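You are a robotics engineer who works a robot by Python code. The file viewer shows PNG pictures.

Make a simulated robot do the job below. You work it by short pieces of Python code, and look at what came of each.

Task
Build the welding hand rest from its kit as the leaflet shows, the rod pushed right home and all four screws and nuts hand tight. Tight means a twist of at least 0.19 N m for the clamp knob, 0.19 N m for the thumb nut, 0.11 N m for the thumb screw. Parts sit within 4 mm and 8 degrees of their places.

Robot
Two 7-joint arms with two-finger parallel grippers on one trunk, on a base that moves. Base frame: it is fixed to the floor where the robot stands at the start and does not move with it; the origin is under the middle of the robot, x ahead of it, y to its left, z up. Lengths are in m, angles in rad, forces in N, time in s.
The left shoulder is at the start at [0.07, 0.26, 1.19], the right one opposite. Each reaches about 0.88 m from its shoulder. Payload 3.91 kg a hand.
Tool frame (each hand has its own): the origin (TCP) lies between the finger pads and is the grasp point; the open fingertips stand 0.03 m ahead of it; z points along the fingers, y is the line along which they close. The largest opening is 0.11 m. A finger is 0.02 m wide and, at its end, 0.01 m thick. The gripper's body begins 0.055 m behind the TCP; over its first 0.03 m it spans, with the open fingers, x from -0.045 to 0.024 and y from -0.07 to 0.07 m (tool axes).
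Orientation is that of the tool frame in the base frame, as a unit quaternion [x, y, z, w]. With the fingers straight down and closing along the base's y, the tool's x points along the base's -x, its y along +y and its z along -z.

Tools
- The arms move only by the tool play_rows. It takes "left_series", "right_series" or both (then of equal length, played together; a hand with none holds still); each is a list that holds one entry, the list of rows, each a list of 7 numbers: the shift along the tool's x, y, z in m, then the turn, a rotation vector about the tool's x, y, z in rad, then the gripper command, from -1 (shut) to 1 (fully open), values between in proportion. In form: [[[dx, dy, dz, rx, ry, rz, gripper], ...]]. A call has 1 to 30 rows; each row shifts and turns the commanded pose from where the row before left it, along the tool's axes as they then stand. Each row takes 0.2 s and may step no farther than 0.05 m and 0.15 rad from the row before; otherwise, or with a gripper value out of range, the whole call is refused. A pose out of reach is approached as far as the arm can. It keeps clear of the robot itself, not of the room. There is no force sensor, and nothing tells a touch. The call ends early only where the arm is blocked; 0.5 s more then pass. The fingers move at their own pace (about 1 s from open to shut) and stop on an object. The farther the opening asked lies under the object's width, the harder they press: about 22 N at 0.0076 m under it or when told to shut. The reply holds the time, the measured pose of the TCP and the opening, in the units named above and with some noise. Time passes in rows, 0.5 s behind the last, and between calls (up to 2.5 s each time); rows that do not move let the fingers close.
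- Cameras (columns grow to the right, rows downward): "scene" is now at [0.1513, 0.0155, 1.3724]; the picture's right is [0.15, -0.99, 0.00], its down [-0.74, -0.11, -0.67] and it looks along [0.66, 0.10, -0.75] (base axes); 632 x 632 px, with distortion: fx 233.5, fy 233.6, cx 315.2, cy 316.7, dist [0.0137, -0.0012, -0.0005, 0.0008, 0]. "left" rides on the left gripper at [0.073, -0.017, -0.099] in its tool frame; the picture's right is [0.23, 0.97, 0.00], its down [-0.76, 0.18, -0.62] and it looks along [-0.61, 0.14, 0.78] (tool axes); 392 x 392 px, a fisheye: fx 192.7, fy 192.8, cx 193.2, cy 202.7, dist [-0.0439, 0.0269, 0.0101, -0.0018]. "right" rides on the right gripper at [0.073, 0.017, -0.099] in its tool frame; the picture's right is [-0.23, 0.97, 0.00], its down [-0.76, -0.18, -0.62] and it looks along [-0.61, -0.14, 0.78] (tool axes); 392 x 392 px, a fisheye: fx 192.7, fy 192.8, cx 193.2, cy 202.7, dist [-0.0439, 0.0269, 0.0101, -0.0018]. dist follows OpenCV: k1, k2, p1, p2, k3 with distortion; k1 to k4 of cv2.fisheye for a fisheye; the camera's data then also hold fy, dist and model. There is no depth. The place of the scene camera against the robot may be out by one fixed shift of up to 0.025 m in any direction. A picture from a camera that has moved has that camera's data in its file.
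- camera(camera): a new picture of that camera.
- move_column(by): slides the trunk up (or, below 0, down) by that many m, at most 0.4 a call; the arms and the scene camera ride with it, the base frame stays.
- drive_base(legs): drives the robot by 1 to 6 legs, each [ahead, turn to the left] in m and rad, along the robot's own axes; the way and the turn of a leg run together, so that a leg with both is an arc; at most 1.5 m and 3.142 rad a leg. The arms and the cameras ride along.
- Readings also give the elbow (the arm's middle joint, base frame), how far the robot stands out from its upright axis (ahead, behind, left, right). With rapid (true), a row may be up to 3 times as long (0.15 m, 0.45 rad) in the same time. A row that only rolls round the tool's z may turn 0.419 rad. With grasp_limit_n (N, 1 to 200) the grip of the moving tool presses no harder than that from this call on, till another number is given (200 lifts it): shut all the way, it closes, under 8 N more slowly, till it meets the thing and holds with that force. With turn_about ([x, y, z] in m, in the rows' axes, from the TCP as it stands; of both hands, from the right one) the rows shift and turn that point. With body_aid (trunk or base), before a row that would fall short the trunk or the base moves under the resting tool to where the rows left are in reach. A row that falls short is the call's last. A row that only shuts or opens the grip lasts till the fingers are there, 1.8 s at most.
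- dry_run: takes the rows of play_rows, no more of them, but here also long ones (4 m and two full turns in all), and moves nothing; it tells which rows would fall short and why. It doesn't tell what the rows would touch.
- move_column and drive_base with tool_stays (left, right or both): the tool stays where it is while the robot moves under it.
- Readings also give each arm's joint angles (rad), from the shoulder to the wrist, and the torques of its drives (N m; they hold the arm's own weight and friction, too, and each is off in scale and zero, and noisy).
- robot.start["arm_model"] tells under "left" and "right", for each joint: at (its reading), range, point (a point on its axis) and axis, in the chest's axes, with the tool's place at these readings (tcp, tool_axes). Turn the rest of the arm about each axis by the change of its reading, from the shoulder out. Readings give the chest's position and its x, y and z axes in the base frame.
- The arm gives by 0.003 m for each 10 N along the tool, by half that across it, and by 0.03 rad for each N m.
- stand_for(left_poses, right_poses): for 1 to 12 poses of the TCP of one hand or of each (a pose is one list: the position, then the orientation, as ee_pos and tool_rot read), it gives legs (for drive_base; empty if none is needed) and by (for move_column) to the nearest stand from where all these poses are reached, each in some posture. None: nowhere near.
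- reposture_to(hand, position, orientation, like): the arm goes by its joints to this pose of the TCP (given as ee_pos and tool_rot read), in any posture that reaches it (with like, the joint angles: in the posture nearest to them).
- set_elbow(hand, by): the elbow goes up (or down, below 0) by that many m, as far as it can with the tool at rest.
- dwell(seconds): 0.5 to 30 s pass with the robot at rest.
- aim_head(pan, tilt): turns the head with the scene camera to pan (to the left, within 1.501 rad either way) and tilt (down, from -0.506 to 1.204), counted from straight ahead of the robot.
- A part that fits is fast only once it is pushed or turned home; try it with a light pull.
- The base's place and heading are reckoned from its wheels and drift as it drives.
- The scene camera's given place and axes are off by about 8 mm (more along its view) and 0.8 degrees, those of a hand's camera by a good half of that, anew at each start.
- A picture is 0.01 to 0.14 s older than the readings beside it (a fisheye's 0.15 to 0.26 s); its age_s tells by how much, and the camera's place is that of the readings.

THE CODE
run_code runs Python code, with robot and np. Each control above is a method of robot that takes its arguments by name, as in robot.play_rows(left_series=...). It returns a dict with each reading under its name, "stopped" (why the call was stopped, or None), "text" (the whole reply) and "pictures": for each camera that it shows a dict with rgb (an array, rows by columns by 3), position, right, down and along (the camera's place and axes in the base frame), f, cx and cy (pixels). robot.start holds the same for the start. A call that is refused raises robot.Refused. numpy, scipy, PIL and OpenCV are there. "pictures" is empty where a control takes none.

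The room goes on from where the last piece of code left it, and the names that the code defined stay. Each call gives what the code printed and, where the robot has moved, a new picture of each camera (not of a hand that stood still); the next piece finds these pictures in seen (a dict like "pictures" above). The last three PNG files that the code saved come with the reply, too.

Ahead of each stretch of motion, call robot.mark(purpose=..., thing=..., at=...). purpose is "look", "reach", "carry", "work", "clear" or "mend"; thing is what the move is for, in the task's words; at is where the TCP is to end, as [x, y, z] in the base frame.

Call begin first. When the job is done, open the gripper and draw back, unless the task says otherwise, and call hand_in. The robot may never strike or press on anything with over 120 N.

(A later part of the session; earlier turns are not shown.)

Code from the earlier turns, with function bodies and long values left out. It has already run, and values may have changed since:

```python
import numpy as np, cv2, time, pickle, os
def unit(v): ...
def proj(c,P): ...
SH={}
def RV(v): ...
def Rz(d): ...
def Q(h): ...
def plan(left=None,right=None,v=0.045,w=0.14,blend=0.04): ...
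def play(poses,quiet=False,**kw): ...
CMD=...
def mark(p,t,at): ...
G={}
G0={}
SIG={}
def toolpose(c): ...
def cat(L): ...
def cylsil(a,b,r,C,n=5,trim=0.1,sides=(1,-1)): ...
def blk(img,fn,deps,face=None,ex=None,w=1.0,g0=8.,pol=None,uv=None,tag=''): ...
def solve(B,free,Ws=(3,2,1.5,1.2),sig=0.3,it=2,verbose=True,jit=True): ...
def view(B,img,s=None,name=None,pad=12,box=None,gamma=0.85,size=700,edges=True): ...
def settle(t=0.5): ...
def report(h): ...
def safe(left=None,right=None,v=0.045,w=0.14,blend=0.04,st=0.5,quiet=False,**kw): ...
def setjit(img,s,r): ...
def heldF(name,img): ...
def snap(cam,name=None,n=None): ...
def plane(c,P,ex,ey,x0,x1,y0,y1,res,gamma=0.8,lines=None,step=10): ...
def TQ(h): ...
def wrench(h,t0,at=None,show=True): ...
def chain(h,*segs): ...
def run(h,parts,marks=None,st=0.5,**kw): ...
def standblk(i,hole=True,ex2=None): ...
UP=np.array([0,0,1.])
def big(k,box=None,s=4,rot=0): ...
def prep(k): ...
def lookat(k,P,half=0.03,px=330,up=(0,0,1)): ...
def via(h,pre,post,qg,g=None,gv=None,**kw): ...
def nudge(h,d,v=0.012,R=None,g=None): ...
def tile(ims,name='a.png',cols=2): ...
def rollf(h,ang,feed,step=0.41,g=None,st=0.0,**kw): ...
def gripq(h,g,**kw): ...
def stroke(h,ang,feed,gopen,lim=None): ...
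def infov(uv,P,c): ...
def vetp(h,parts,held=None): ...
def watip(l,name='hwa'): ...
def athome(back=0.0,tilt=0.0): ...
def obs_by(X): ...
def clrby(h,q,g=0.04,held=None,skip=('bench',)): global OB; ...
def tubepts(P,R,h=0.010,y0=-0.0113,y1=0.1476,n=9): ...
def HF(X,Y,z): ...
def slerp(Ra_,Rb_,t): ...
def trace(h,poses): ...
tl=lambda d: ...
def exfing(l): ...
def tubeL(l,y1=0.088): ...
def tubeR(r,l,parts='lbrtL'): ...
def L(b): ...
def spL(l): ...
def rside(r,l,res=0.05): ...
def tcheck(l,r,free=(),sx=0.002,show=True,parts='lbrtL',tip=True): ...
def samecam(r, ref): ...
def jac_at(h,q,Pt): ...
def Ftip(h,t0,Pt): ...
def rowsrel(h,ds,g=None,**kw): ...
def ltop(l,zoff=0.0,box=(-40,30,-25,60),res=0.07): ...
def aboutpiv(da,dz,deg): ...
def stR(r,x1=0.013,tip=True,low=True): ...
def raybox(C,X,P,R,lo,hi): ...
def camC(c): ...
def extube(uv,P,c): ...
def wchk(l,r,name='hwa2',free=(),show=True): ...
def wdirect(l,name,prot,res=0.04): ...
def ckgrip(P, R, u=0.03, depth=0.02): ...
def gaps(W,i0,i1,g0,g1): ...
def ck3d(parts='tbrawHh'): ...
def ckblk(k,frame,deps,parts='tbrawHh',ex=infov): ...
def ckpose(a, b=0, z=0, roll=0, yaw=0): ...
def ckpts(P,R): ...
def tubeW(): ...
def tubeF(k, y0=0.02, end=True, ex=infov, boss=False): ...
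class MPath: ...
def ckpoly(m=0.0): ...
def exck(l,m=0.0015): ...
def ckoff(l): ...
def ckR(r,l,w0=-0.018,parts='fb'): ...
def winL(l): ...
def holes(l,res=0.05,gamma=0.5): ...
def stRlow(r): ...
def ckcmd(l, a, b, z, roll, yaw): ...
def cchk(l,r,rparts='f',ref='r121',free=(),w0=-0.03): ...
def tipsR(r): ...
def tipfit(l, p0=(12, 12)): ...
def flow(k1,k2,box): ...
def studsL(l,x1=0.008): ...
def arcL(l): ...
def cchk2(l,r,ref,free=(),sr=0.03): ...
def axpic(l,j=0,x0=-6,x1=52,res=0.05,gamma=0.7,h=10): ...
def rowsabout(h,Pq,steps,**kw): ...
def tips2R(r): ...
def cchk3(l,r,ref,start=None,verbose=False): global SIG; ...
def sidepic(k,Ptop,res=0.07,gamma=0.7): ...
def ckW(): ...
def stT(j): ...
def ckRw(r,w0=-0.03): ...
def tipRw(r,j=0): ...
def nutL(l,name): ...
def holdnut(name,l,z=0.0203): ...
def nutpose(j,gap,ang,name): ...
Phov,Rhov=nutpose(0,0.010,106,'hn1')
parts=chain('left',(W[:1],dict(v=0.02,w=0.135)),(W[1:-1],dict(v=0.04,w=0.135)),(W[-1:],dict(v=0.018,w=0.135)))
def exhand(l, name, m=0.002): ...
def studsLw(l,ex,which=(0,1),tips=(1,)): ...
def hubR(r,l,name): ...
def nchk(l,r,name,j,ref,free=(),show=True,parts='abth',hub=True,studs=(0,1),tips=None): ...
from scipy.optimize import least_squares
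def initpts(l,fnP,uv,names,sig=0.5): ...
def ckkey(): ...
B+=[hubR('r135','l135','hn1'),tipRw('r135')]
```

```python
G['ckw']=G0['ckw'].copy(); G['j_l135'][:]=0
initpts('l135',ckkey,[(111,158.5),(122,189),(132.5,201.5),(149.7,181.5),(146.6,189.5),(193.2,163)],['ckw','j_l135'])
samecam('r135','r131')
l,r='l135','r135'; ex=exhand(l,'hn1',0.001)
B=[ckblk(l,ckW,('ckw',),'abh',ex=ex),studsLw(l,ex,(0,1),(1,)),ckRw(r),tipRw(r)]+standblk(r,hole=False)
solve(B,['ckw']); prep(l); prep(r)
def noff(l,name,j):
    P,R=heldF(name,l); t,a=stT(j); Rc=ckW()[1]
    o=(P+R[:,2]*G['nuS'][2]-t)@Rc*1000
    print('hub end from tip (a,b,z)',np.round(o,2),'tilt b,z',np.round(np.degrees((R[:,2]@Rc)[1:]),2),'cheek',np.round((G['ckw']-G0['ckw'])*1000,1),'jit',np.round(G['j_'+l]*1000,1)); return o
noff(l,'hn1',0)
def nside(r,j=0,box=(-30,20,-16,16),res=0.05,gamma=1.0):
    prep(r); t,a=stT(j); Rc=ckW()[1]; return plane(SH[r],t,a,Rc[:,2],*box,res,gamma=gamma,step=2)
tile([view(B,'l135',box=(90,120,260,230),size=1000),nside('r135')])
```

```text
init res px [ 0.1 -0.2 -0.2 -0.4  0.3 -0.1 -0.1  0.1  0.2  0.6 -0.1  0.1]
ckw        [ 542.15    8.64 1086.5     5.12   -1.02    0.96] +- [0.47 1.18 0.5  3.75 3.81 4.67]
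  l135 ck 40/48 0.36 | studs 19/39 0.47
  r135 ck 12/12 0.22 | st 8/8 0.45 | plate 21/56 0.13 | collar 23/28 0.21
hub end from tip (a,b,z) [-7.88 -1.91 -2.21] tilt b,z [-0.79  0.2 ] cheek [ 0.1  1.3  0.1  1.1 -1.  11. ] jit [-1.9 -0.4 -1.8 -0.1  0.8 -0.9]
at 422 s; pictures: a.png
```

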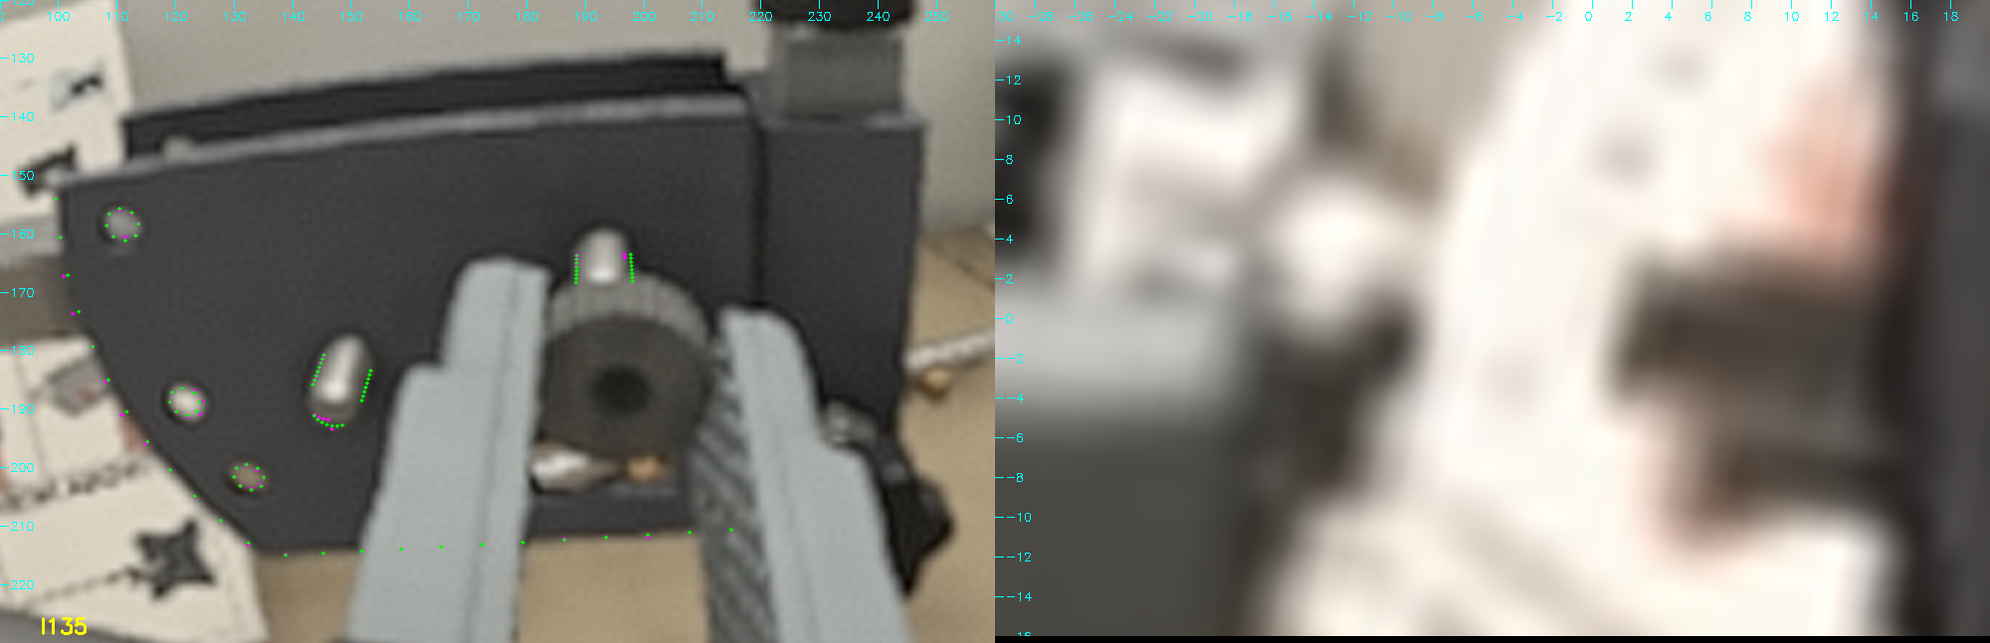

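```python
Rp=ckW()[1]
d=Rp@np.array([0.008,0.0017,0.0007])
mark('carry','thumb nut',CMD['left'][0]+d)
Rq=RV(UP*np.radians(0.4))@CMD['left'][1]
nudge('left',d,v=0.012,R=Rq)
settle()
snap('left','l136');snap('right','r136')
SIG['ckw']=np.array([0.002,0.002,0.001,0.008,0.006,0.015]); G0['ckw']=G['ckw'].copy()
def nchk(l,r,name,j,lref,rref,parts='abh',tip=True,studs=(0,1),show=True):
    setjit(l,0.0015,0.002); nutL(l,name)
    if not np.any(G['j_'+l]): G['j_'+l]=G['j_'+lref].copy()
    if 'j_'+r not in G: samecam(r,rref)
    setjit(r,0.002,0.002); prep(l)
    ex=exhand(l,name,0.001)
    B=[ckblk(l,ckW,('ckw',),parts,ex=ex),studsLw(l,ex,studs,(1-j,)),ckRw(r)]+standblk(r,hole=False)+([tipRw(r,j)] if tip else [])
    solve(B,['ckw']); prep(l); prep(r)
    o=noff(l,name,j)
    if show: tile([view(B,l,box=(90,120,290,240),size=1000),nside(r,j)])
    return o,B
o,B=nchk('l136','r136','hn1',0,'l135','r135',tip=False)
```

```text
left P [0.4915 0.0145 1.0888] err mm [ 1.8 -0.7  0.8] (read [ 1.7 -0.5  0.6] ) rot err deg [ 0.11 -0.16 -0.05] gap 0.0234 
   q [-0.26  0.07 -0.63  2.1   0.97 -0.08  2.57] tq [ 3.11 -0.78  0.25  8.51 -0.5   0.86 -0.02]
ckw        [ 541.93    9.1  1087.11   10.12   -4.22   -1.53] +- [0.41 1.22 0.85 4.12 4.03 4.66]
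  l136 ck 39/48 0.39 | studs 10/39 0.17
  r136 ck 12/12 0.25 | plate 21/56 0.16 | collar 22/28 0.20
hub end from tip (a,b,z) [-0.26  0.17 -0.42] tilt b,z [-0.15  0.01] cheek [-0.2  0.5  0.6  5.  -3.2 -2.5] jit [-1.9 -0.1 -1.4 -0.3  1.  -0.1]
at 424 s; pictures: scene, left, a.png
```

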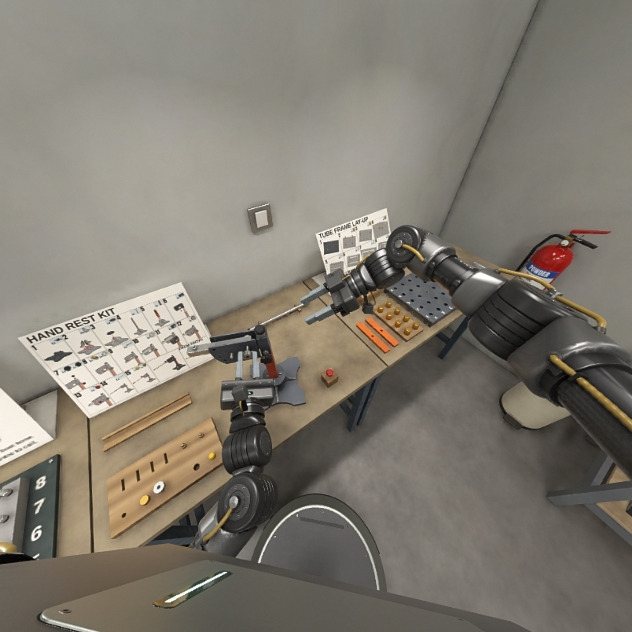

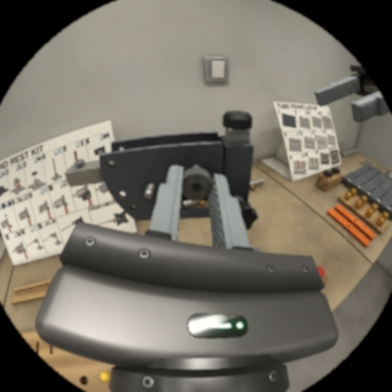

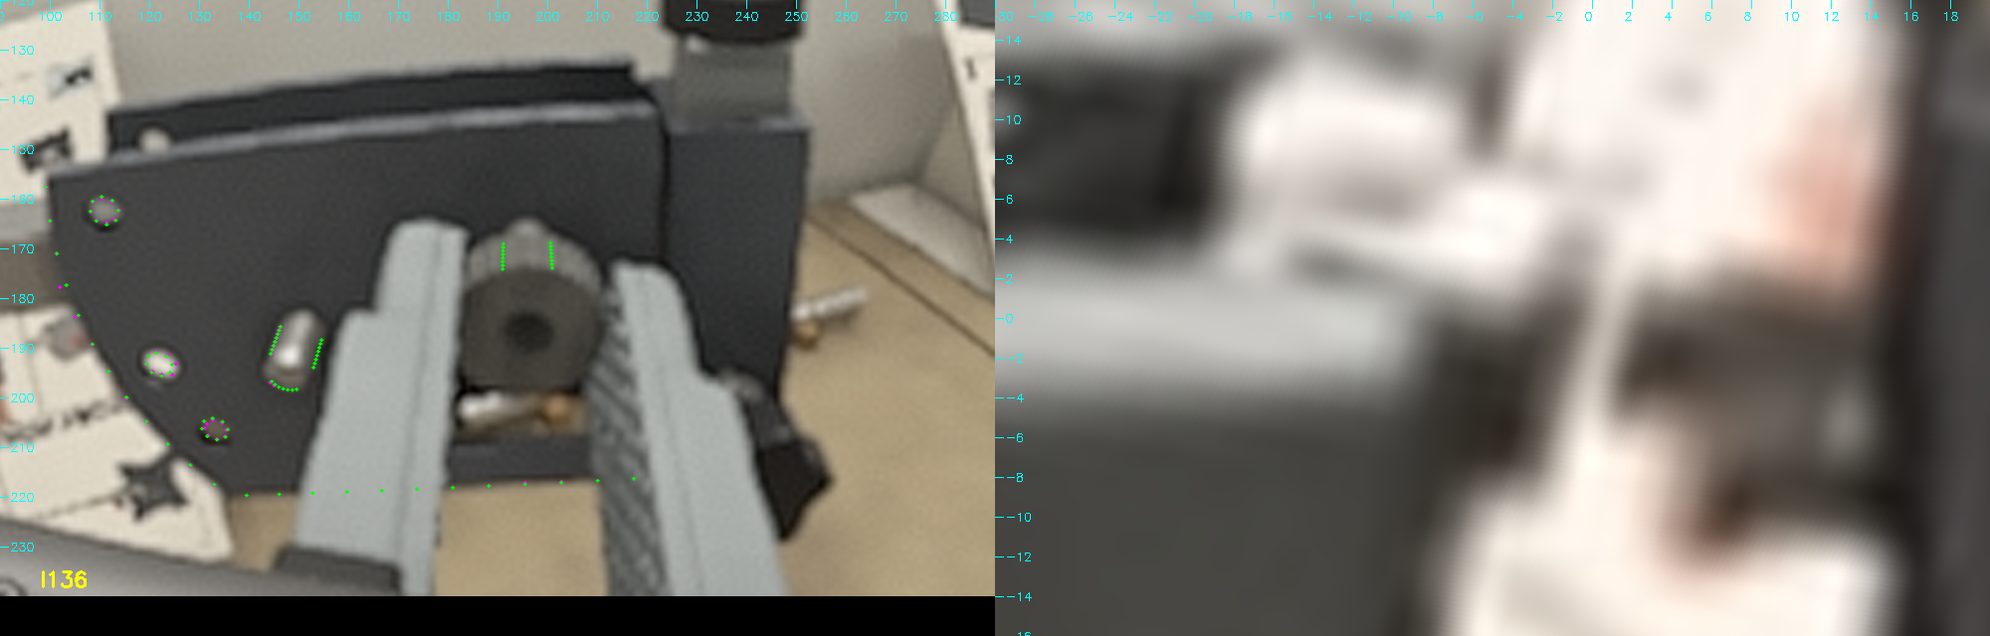

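```python
import inspect
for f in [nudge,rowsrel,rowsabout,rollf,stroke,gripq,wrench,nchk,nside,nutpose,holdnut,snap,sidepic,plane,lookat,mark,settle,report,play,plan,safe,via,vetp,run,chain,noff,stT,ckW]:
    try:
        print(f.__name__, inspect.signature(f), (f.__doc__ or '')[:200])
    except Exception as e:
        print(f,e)
print(CMD['left'])
print(Q('left'),TQ('left'))
print(ckW())
print(stT(0),stT(1))
```

```text
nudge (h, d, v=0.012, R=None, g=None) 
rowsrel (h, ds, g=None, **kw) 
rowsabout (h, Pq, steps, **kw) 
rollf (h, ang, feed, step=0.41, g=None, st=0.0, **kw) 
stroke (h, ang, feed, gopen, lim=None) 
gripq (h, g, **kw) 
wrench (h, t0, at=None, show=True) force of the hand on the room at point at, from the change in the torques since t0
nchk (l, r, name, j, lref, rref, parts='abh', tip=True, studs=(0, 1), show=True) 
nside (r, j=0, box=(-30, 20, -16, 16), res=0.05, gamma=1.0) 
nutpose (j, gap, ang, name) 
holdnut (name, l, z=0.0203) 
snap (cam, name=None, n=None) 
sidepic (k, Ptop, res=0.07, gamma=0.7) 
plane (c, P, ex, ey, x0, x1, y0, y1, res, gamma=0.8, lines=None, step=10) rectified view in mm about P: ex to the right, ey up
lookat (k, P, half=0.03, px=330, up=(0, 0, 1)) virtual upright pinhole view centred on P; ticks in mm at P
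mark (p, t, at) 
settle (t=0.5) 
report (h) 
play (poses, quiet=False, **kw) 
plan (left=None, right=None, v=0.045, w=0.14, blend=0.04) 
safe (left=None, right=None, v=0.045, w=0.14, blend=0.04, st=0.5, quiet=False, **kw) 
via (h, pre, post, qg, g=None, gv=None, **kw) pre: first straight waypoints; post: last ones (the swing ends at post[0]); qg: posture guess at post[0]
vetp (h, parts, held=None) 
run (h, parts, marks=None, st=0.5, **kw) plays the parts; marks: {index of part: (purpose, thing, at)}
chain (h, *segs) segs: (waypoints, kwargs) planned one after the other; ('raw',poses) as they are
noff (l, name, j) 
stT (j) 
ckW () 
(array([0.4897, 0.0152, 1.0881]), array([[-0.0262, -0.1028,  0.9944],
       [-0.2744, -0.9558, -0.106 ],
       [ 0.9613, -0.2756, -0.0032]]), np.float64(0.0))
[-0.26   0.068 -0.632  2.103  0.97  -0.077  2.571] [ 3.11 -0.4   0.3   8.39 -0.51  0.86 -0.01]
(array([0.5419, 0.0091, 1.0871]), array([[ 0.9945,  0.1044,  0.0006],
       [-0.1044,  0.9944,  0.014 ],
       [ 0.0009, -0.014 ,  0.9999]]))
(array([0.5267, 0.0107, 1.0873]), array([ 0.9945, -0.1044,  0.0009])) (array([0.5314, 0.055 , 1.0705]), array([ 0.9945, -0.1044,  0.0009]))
at 424 s; pictures: none, as the robot has not moved
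```

```python
snap('left','l137');snap('right','r137');snap('scene','s137')
Rp=ckW()[1]
from PIL import Image
im=nside('r137',0)
print(type(im))
try:
    im.save('a.png')
except Exception as e:
    print(e); Image.fromarray(im).save('a.png')
Image.fromarray(SH['l137']['rgb']).resize((784,784),Image.LANCZOS).save('b.png')
Image.fromarray(SH['s137']['rgb']).resize((948,948),Image.LANCZOS).save('c.png')
```

```text
<class 'numpy.ndarray'>
'numpy.ndarray' object has no attribute 'save'
Traceback (most recent call last):
  File "code300", line 10, in <module>
    Image.fromarray(SH['l137']['rgb']).resize((784,784),Image.LANCZOS).save('b.png')
    ~~~~~~~~~~~~~~~^^^^^^^^^^^^^^^^^^^
TypeError: Cannot handle this data type: (1, 1, 3), <f4
at 424 s; pictures: a.png
```

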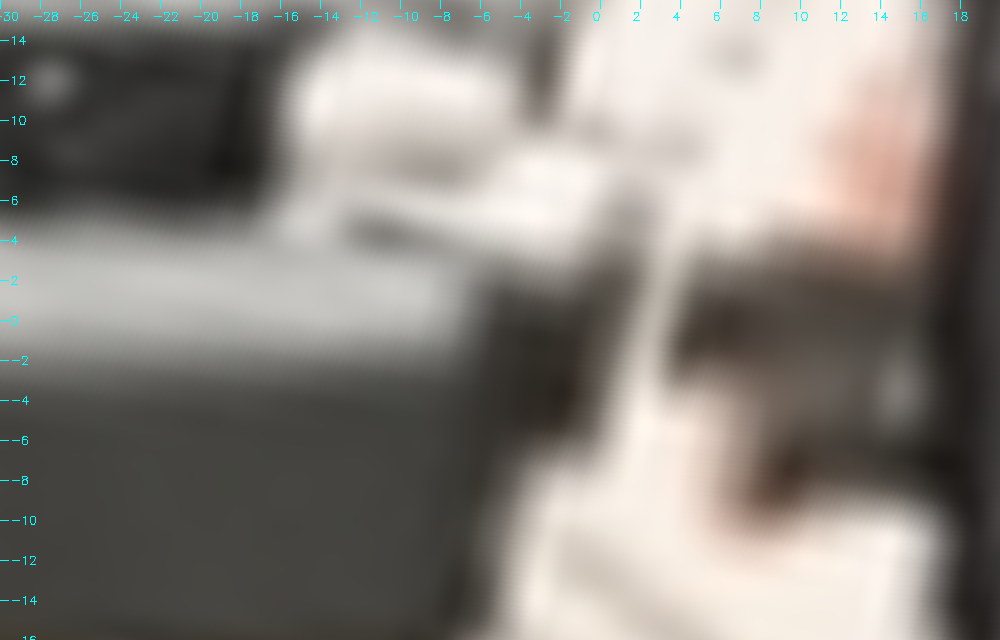

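```python
def sv(a,n):
    if isinstance(a,np.ndarray): a=Image.fromarray(np.clip(a,0,255).astype(np.uint8))
    a.save(n)
def full(k,s=2):
    a=np.clip(SH[k]['rgb'],0,255).astype(np.uint8)
    return np.array(Image.fromarray(a).resize((int(a.shape[1]*s),int(a.shape[0]*s)),Image.LANCZOS))
sv(full('l137'),'a.png');sv(full('r137'),'b.png');sv(full('s137',1.5),'c.png')
```

```text
at 424 s; pictures: a.png, b.png, c.png
```

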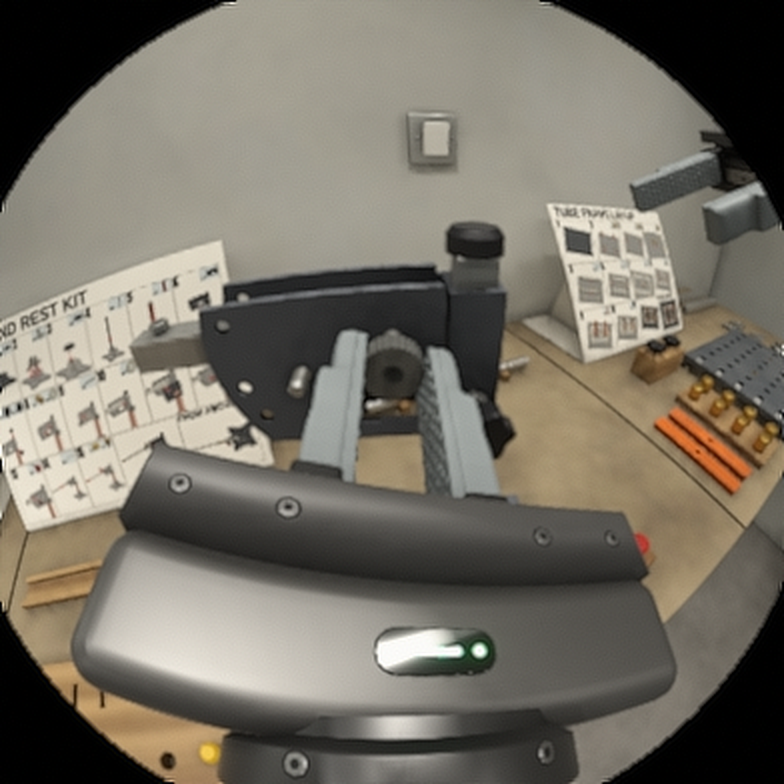

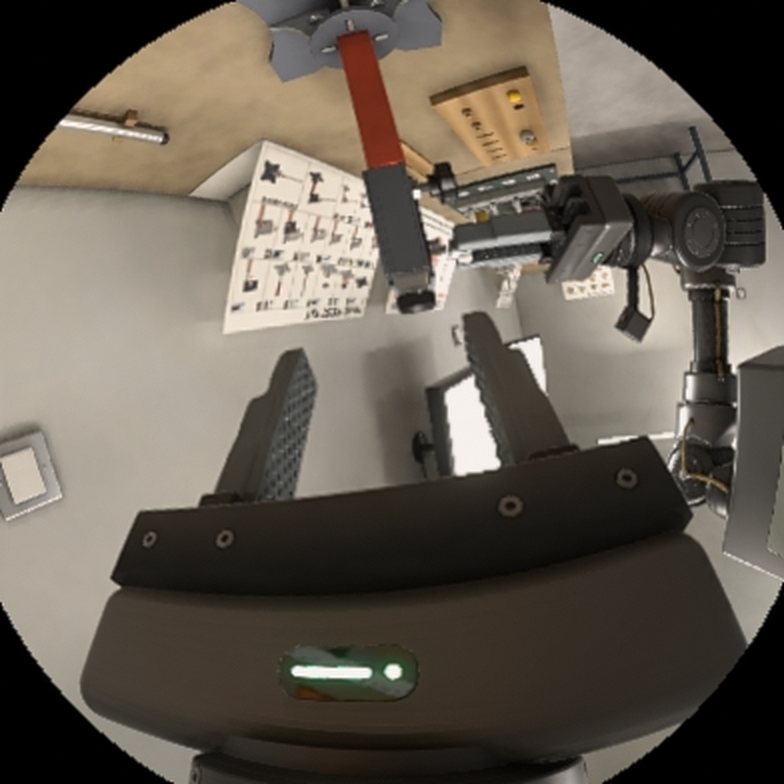

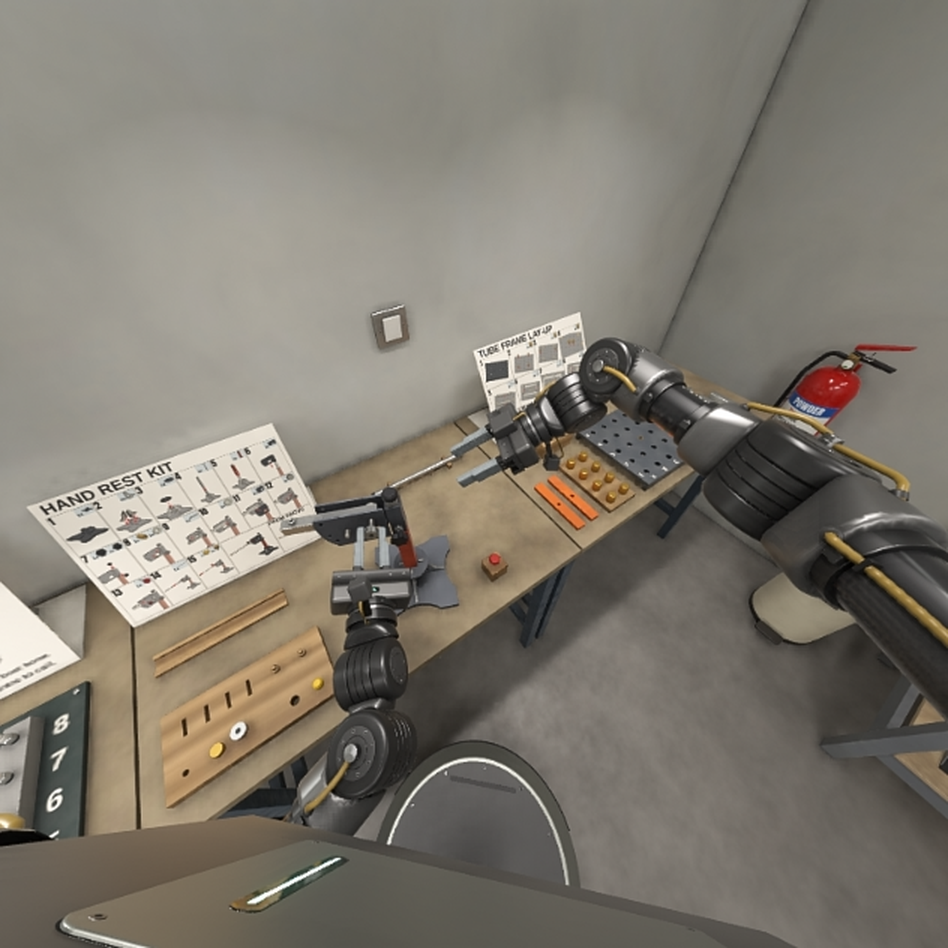

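```python
Rp=ckW()[1]
t0=np.mean([TQ('left') for _ in range(1)],axis=0)
mark('carry','thumb nut',CMD['left'][0]+0.005*Rp[:,0])
rowsrel('left',[(1.0,0,-0.5),(2.5,0,-0.6),(4.0,0,-0.6),(5.0,0,-0.6)])
wrench('left',t0)
report('left')
snap('left','l138');snap('right','r138')
sv(nside('r138',0),'a.png')
```

```text
push N [0.7 0.3 0.2] Nm [-0.02  0.02 -0.02] dtq [0.11 0.08 0.3  0.25 0.07 0.02 0.02]
left P [0.4955 0.0143 1.0872] err mm [ 0.9 -0.4 -0.3] (read [-0.1 -1.2  0.4] ) rot err deg [ 0.15 -0.26 -0.09] gap 0.0234 
   q [-0.25  0.07 -0.62  2.09  0.96 -0.08  2.58] tq [ 3.22 -0.32  0.6   8.64 -0.44  0.88  0.01]
at 425 s; pictures: scene, left, a.png
```

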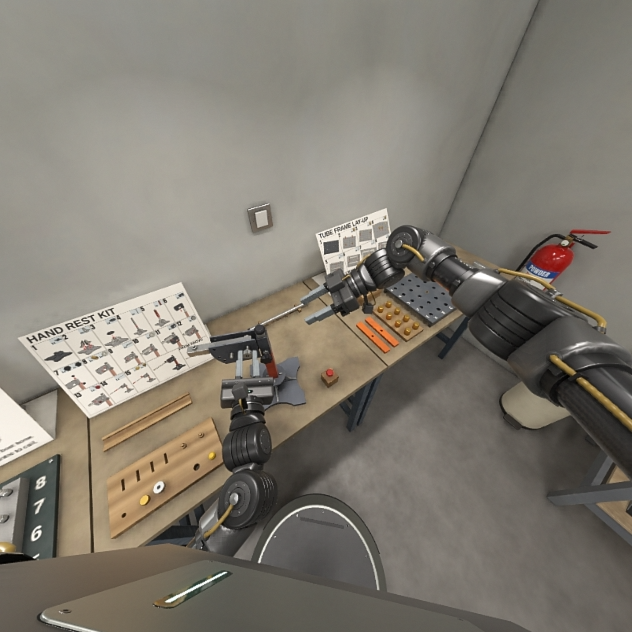

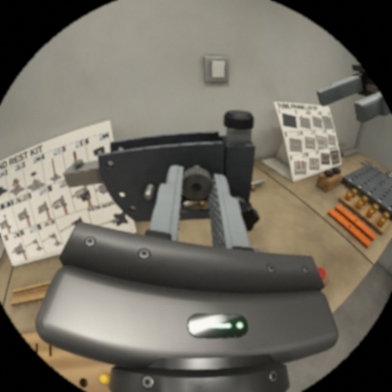

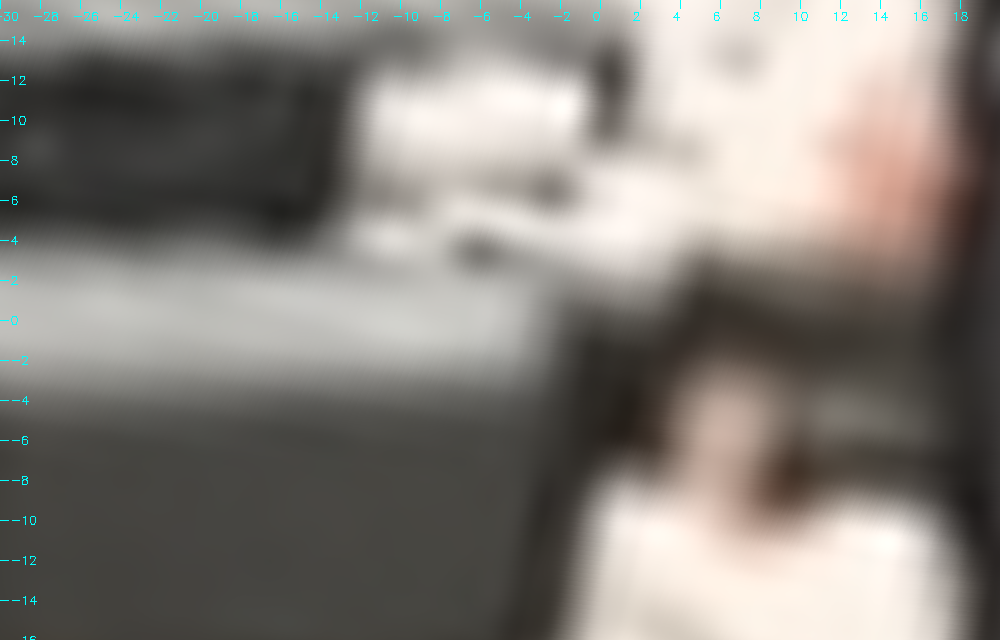

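```python
rowsrel('left',[(1.0,0,0),(2.0,0,0)])
wrench('left',t0)
report('left')
snap('left','l139');snap('right','r139')
sv(tile([nside('r137',0,box=(-25,25,-16,16),res=0.1),nside('r138',0,box=(-25,25,-16,16),res=0.1),nside('r139',0,box=(-25,25,-16,16),res=0.1)],1),'a.png')
```

```text
push N [ 3.7 -0.4 -0.2] Nm [-0.02  0.   -0.02] dtq [ 0.68  0.02  0.85 -0.07 -0.01 -0.05  0.02]
left P [0.4975 0.0141 1.0888] err mm [ 0.8 -0.4  1.3] (read [ 0.5 -0.8 -0.3] ) rot err deg [ 0.05 -0.14 -0.05] gap 0.0234 
   q [-0.25  0.07 -0.62  2.09  0.96 -0.09  2.58] tq [ 3.79 -0.38  1.15  8.32 -0.52  0.81  0.01]
Traceback (most recent call last):
  File "code303", line 5, in <module>
    sv(tile([nside('r137',0,box=(-25,25,-16,16),res=0.1),nside('r138',0,box=(-25,25,-16,16),res=0.1),nside('r139',0,box=(-25,25,-16,16),res=0.1)],1),'a.png')
       ~~~~^^^^^^^^^^^^^^^^^^^^^^^^^^^^^^^^^^^^^^^^^^^^^^^^^^^^^^^^^^^^^^^^^^^^^^^^^^^^^^^^^^^^^^^^^^^^^^^^^^^^^^^^^^^^^^^^^^^^^^^^^^^^^^^^^^^^^^^^^
  File "code152", line 3, in tile
    r=_tile(ims,name,cols); im=Image.open(name)
ValueError: unknown file extension:
at 426 s; pictures: scene
```

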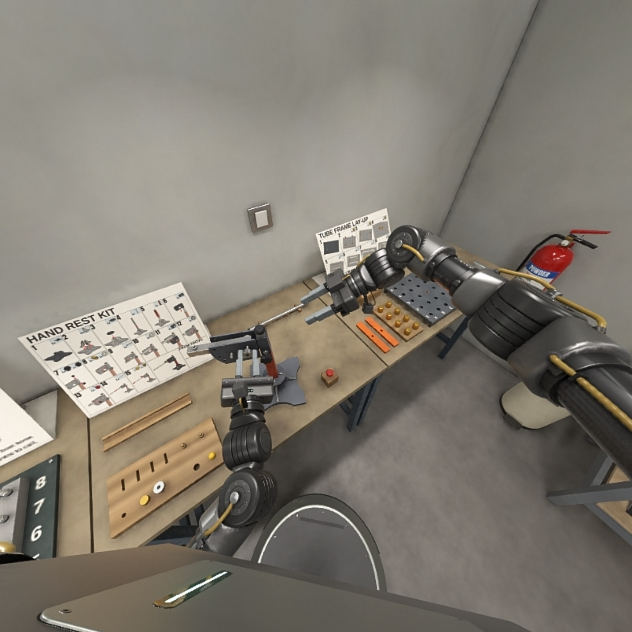

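```python
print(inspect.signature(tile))
def til(ims,cols,name):
    ims=[np.clip(np.array(i),0,255).astype(np.uint8) for i in ims]
    h=max(i.shape[0] for i in ims);w=max(i.shape[1] for i in ims)
    rows=(len(ims)+cols-1)//cols
    o=np.zeros((rows*h,cols*w,3),np.uint8)
    for n,i in enumerate(ims):
        r,c=divmod(n,cols);o[r*h:r*h+i.shape[0],c*w:c*w+i.shape[1]]=i[...,:3]
    Image.fromarray(o).save(name)
til([nside(k,0,box=(-25,30,-16,16),res=0.09) for k in ['r135','r137','r138','r139']],2,'a.png')
til([lookat(k,stT(0)[0],0.04,500) for k in ['l137','l138','l139']],3,'b.png')
```

```text
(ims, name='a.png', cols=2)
at 426 s; pictures: a.png, b.png
```

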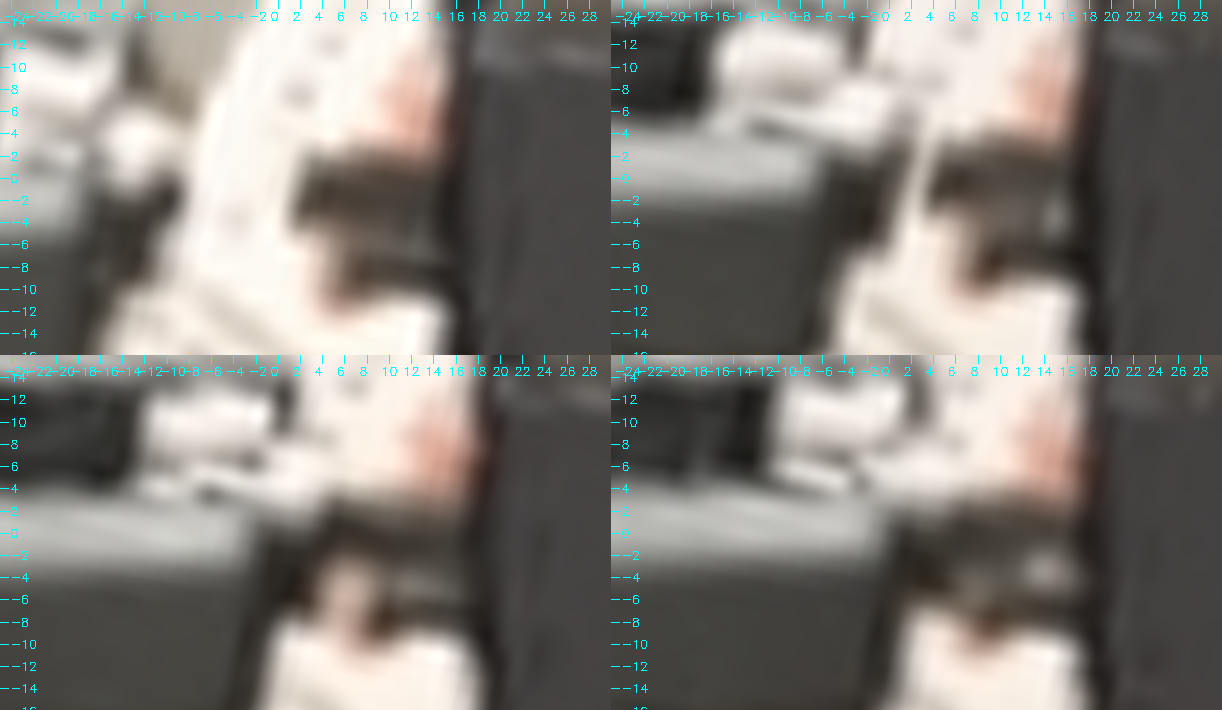

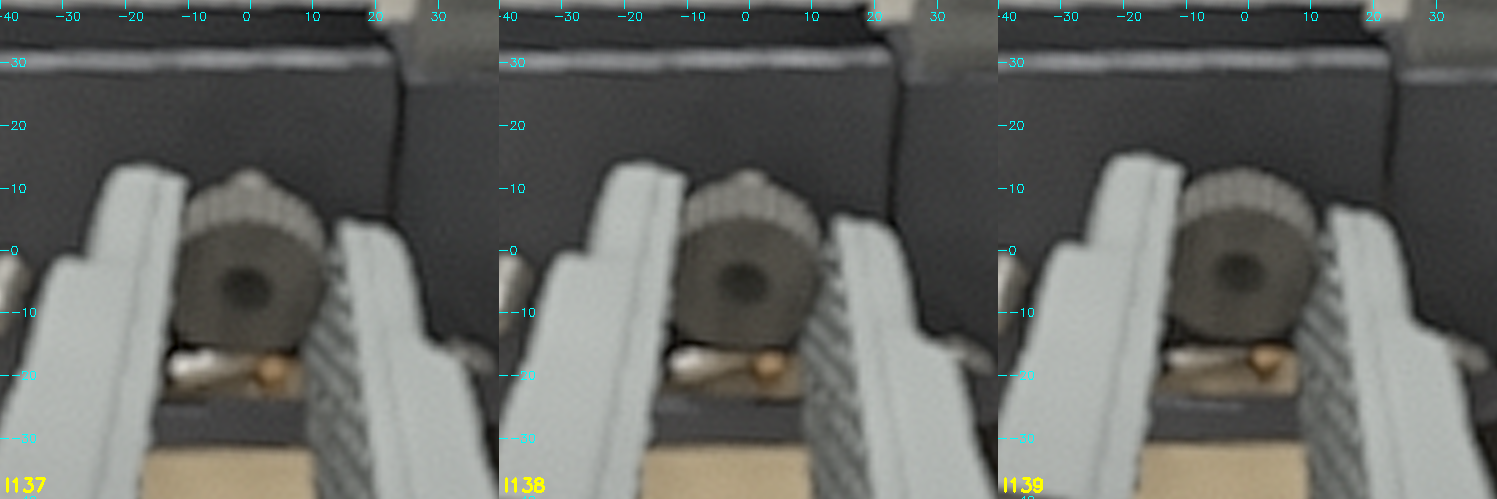

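```python
import dis
def showf(f):
    out=[]
    for i in dis.get_instructions(f):
        if i.opname in('RESUME','PUSH_NULL','POP_TOP','CACHE'):continue
        out.append((i.opname.replace('LOAD_','').replace('STORE_FAST','=').replace('BINARY_OP','op').replace('FAST','').replace('GLOBAL','').replace('CONST','').replace('ATTR','.')+' '+str(i.argrepr)).strip())
    print(f.__name__,' | '.join(out))
showf(rollf);showf(stroke);showf(gripq)
```

```text
rollf CMD | h | BINARY_SUBSCR | UNPACK_SEQUENCE | =_= P, R | =_ g0, g | POP_JUMP_IF_NOT_NONE to L1 | g0 | JUMP_FORWARD to L2 | g | = g | int + NULL | np | . ceil + NULL|self | abs + NULL | ang | CALL | step | op / | 1e-09 | op - | CALL | CALL | = n | 0 | 0 | _ feed, n | op / | 0 | 0 | _ ang, n | op / | float + NULL | g2c + NULL | g | CALL | CALL | BUILD_LIST | BUILD_LIST | n | op * | = rows | robot | . play_rows | () | BUILD_MAP | h | '_series' | op + | rows | BUILD_LIST | BUILD_MAP | DICT_MERGE | kw | DICT_MERGE | CALL_FUNCTION_EX | = r | upd + NULL | r | CALL | r | . get + NULL|self | 'stopped' | CALL | TO_BOOL | POP_JUMP_IF_FALSE to L3 | print + NULL | 'STOPPED' | r | 'stopped' | BINARY_SUBSCR | r | 'text' | BINARY_SUBSCR | None | 600 | BINARY_SLICE | CALL | RETURN_ False | _ P, R | None | None | BUILD_SLICE | 2 | BUILD_TUPLE | BINARY_SUBSCR | feed | op * | op + | R | RV + NULL | 0 | 0 | ang | BUILD_LIST | CALL | op @ | g | BUILD_TUPLE | CMD | h | STORE_SUBSCR | st | TO_BOOL | POP_JUMP_IF_FALSE to L4 | settle + NULL | st | CALL | RETURN_ True
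stroke gripq + NULL | _ h, gopen | CALL | rollf + NULL | _ h, ang | UNARY_NEGATIVE | 0.0 | CALL | TO_BOOL | POP_JUMP_IF_TRUE to L1 | RETURN_ None | lim | POP_JUMP_IF_NOT_NONE to L2 | BUILD_MAP | JUMP_FORWARD to L3 | dict + NULL | lim | ('grasp_limit_n',) | CALL_KW | = kw | gripq + NULL | h | 0.0 | BUILD_TUPLE | BUILD_MAP | kw | DICT_MERGE | CALL_FUNCTION_EX | gapnow + NULL | h | CALL | 0 | BINARY_SUBSCR | = g | rollf + NULL | _ h, ang | feed | CALL | = ok | TQ + NULL | h | CALL | 6 | BINARY_SUBSCR | = t | print + NULL | 'stroke gap' | g | gapnow + NULL | h | CALL | 0 | BINARY_SUBSCR | 'tq7' | t | 'q7' | Q + NULL | h | CALL | 6 | BINARY_SUBSCR | 'clock' | ST | 'clock' | BINARY_SUBSCR | CALL | ok | TO_BOOL | POP_JUMP_IF_FALSE to L4 | t | RETURN_VALUE | None | RETURN_VALUE
gripq CMD | h | BINARY_SUBSCR | UNPACK_SEQUENCE | =_= P, R | = _ | robot | . play_rows | () | BUILD_MAP | h | '_series' | op + | 0 | 0 | 0 | 0 | 0 | 0 | float + NULL | g2c + NULL | g | CALL | CALL | BUILD_LIST | BUILD_LIST | BUILD_LIST | BUILD_MAP | DICT_MERGE | kw | DICT_MERGE | CALL_FUNCTION_EX | = r | upd + NULL | r | CALL | _ P, R | g | BUILD_TUPLE | CMD | h | STORE_SUBSCR | r | RETURN_VALUE
at 426 s; pictures: none, as the robot has not moved
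```

```python
mark('work','thumb nut',CMD['left'][0]+0.0012*Rp[:,0])
ok=rollf('left',5.25,0.00125,st=0.5)
print(ok);report('left')
snap('left','l140');snap('right','r140')
til([nside(k,0,box=(-25,30,-16,16),res=0.09) for k in ['r139','r140']],2,'a.png')
sv(full('l140'),'b.png')
print(TQ('left')-t0)
```

```text
True
left P [0.499  0.0147 1.0869] err mm [ 1.1  0.3 -0.6] (read [ 0.3 -2.1 -0.3] ) rot err deg [-0.06 -0.13 -0.09] gap 0.0234 
   q [-0.13  0.19 -0.83  2.08  1.21 -0.13 -2.63] tq [ 4.52  0.24  2.37  7.87 -0.29  0.82  0.01]
[ 1.41  0.64  2.07 -0.52  0.22 -0.04  0.02]
at 429 s; pictures: scene, left, a.png, b.png
```

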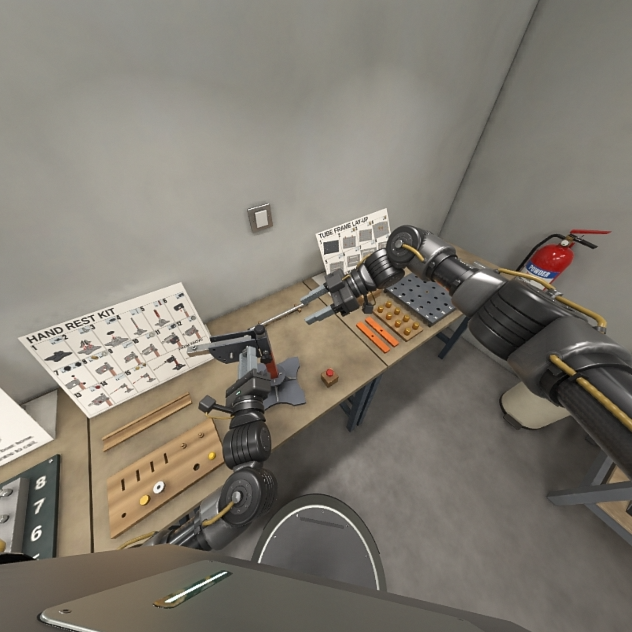

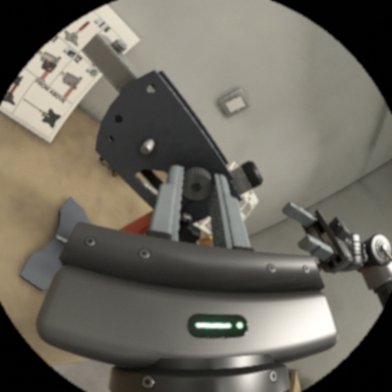

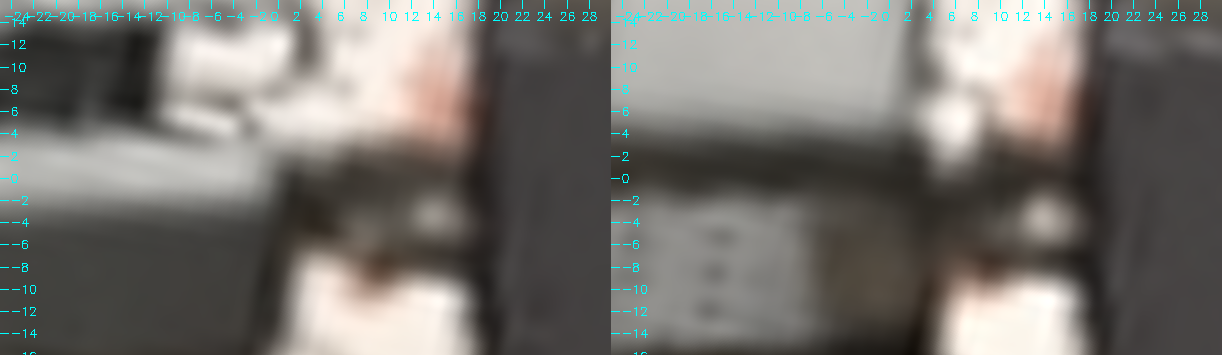

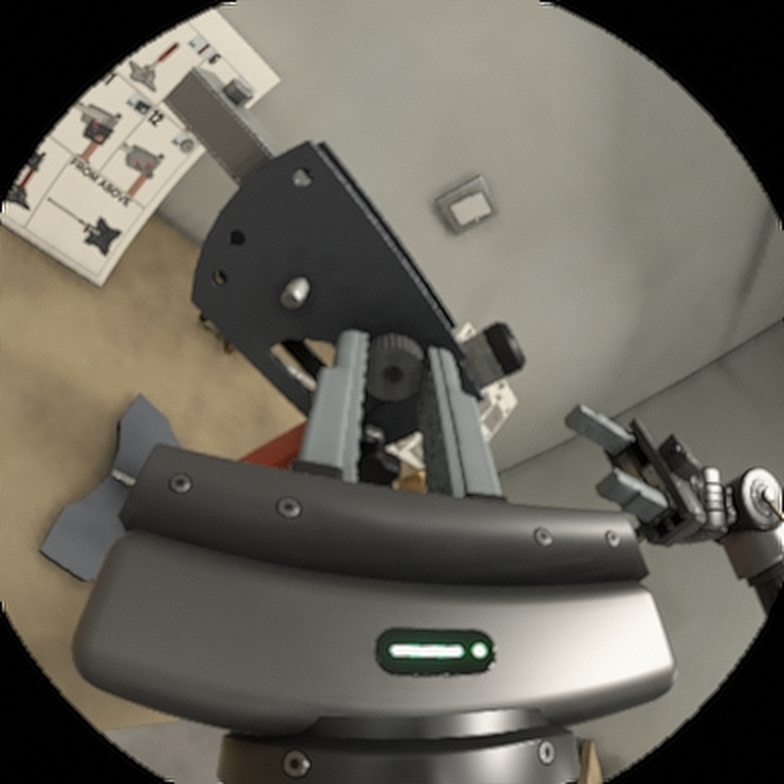

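```python
t1=TQ('left')
rowsrel('left',[(-1.2,0,0),(-2.5,0,0)])
wrench('left',t1);report('left')
snap('left','l141');snap('right','r141')
til([nside(k,0,box=(-25,30,-16,16),res=0.09) for k in ['r140','r141']],2,'a.png')
til([big(k,(130,120,290,240),5) for k in ['l140','l141']],2,'b.png')
```

```text
push N [-2.4 -0.   0.2] Nm [ 0.01  0.01 -0.03] dtq [-0.71  0.2  -0.69  0.2  -0.12  0.   -0.01]
left P [0.4953 0.0136 1.0868] err mm [-0.1 -1.  -0.7] (read [ 1.  -1.6  0.2] ) rot err deg [-0.21 -0.03  0.09] gap 0.0234 
   q [-0.14  0.19 -0.83  2.08  1.21 -0.12 -2.63] tq [ 3.81  0.44  1.68  8.07 -0.41  0.82  0.  ]
at 430 s; pictures: scene, a.png, b.png
```

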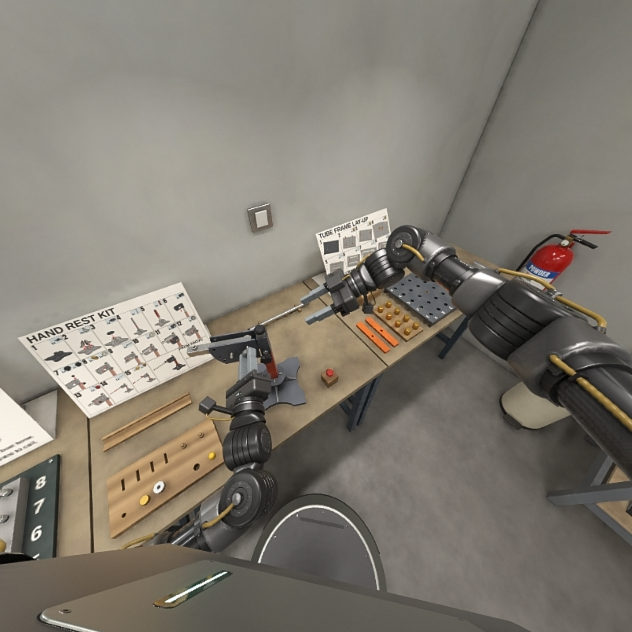

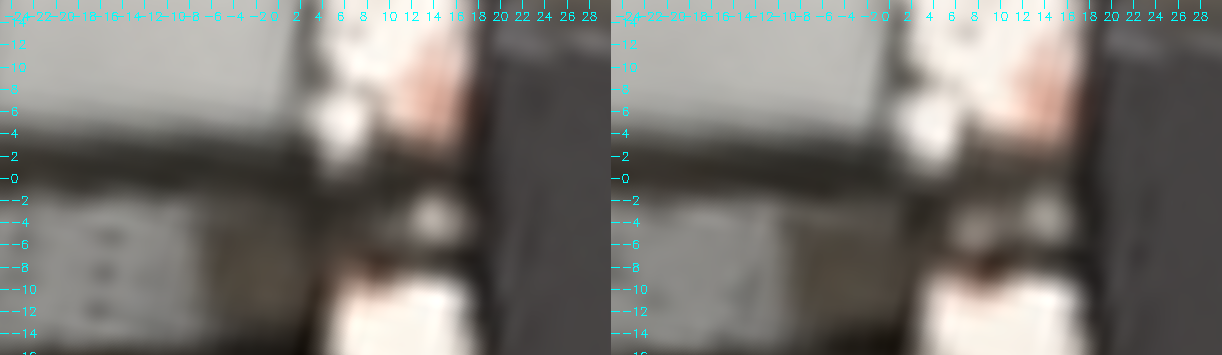

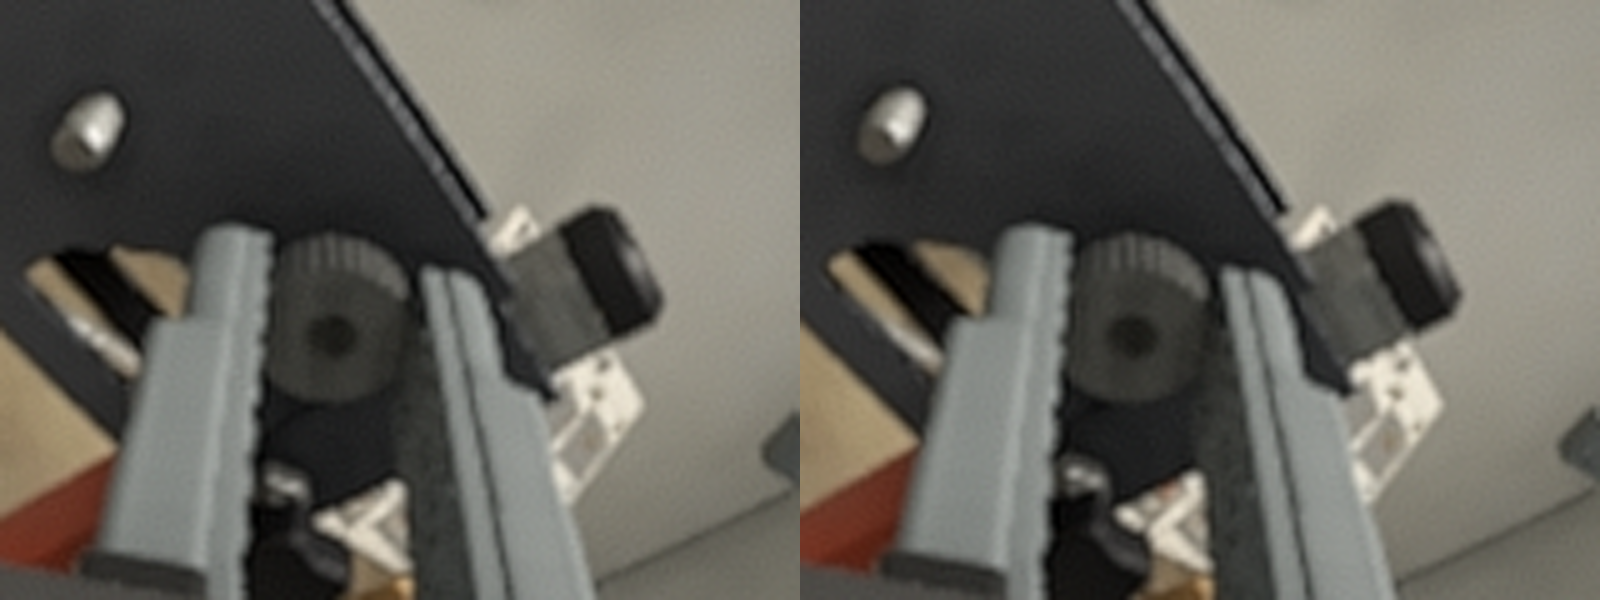

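```python
t2=TQ('left')
rowsrel('left',[(1.5,0,0),(3.0,0,0),(4.5,0,0)])
wrench('left',t2);wrench('left',t1);report('left')
snap('left','l142');snap('right','r142')
til([nside(k,0,box=(-25,30,-16,16),res=0.09) for k in ['r140','r141','r142']],2,'a.png')
til([big(k,(130,120,290,240),5) for k in ['l140','l142']],2,'b.png')
```

```text
push N [ 3.2 -0.3  0.4] Nm [ 0.08  0.06 -0.02] dtq [ 1.34  0.16  0.72  0.48 -0.02 -0.02 -0.08]
   push N [ 0.7 -0.3  0.6] Nm [ 0.09  0.07 -0.05] dtq [ 0.63  0.36  0.03  0.68 -0.14 -0.02 -0.09]
left P [0.4995 0.0137 1.088 ] err mm [-0.4 -0.4  0.5] (read [ 0.2 -1.3 -0.5] ) rot err deg [-0.22 -0.11  0.01] gap 0.0234 
   q [-0.13  0.19 -0.82  2.07  1.2  -0.13 -2.63] tq [ 5.15  0.6   2.4   8.55 -0.43  0.8  -0.08]
at 431 s; pictures: scene, left, a.png, b.png
```

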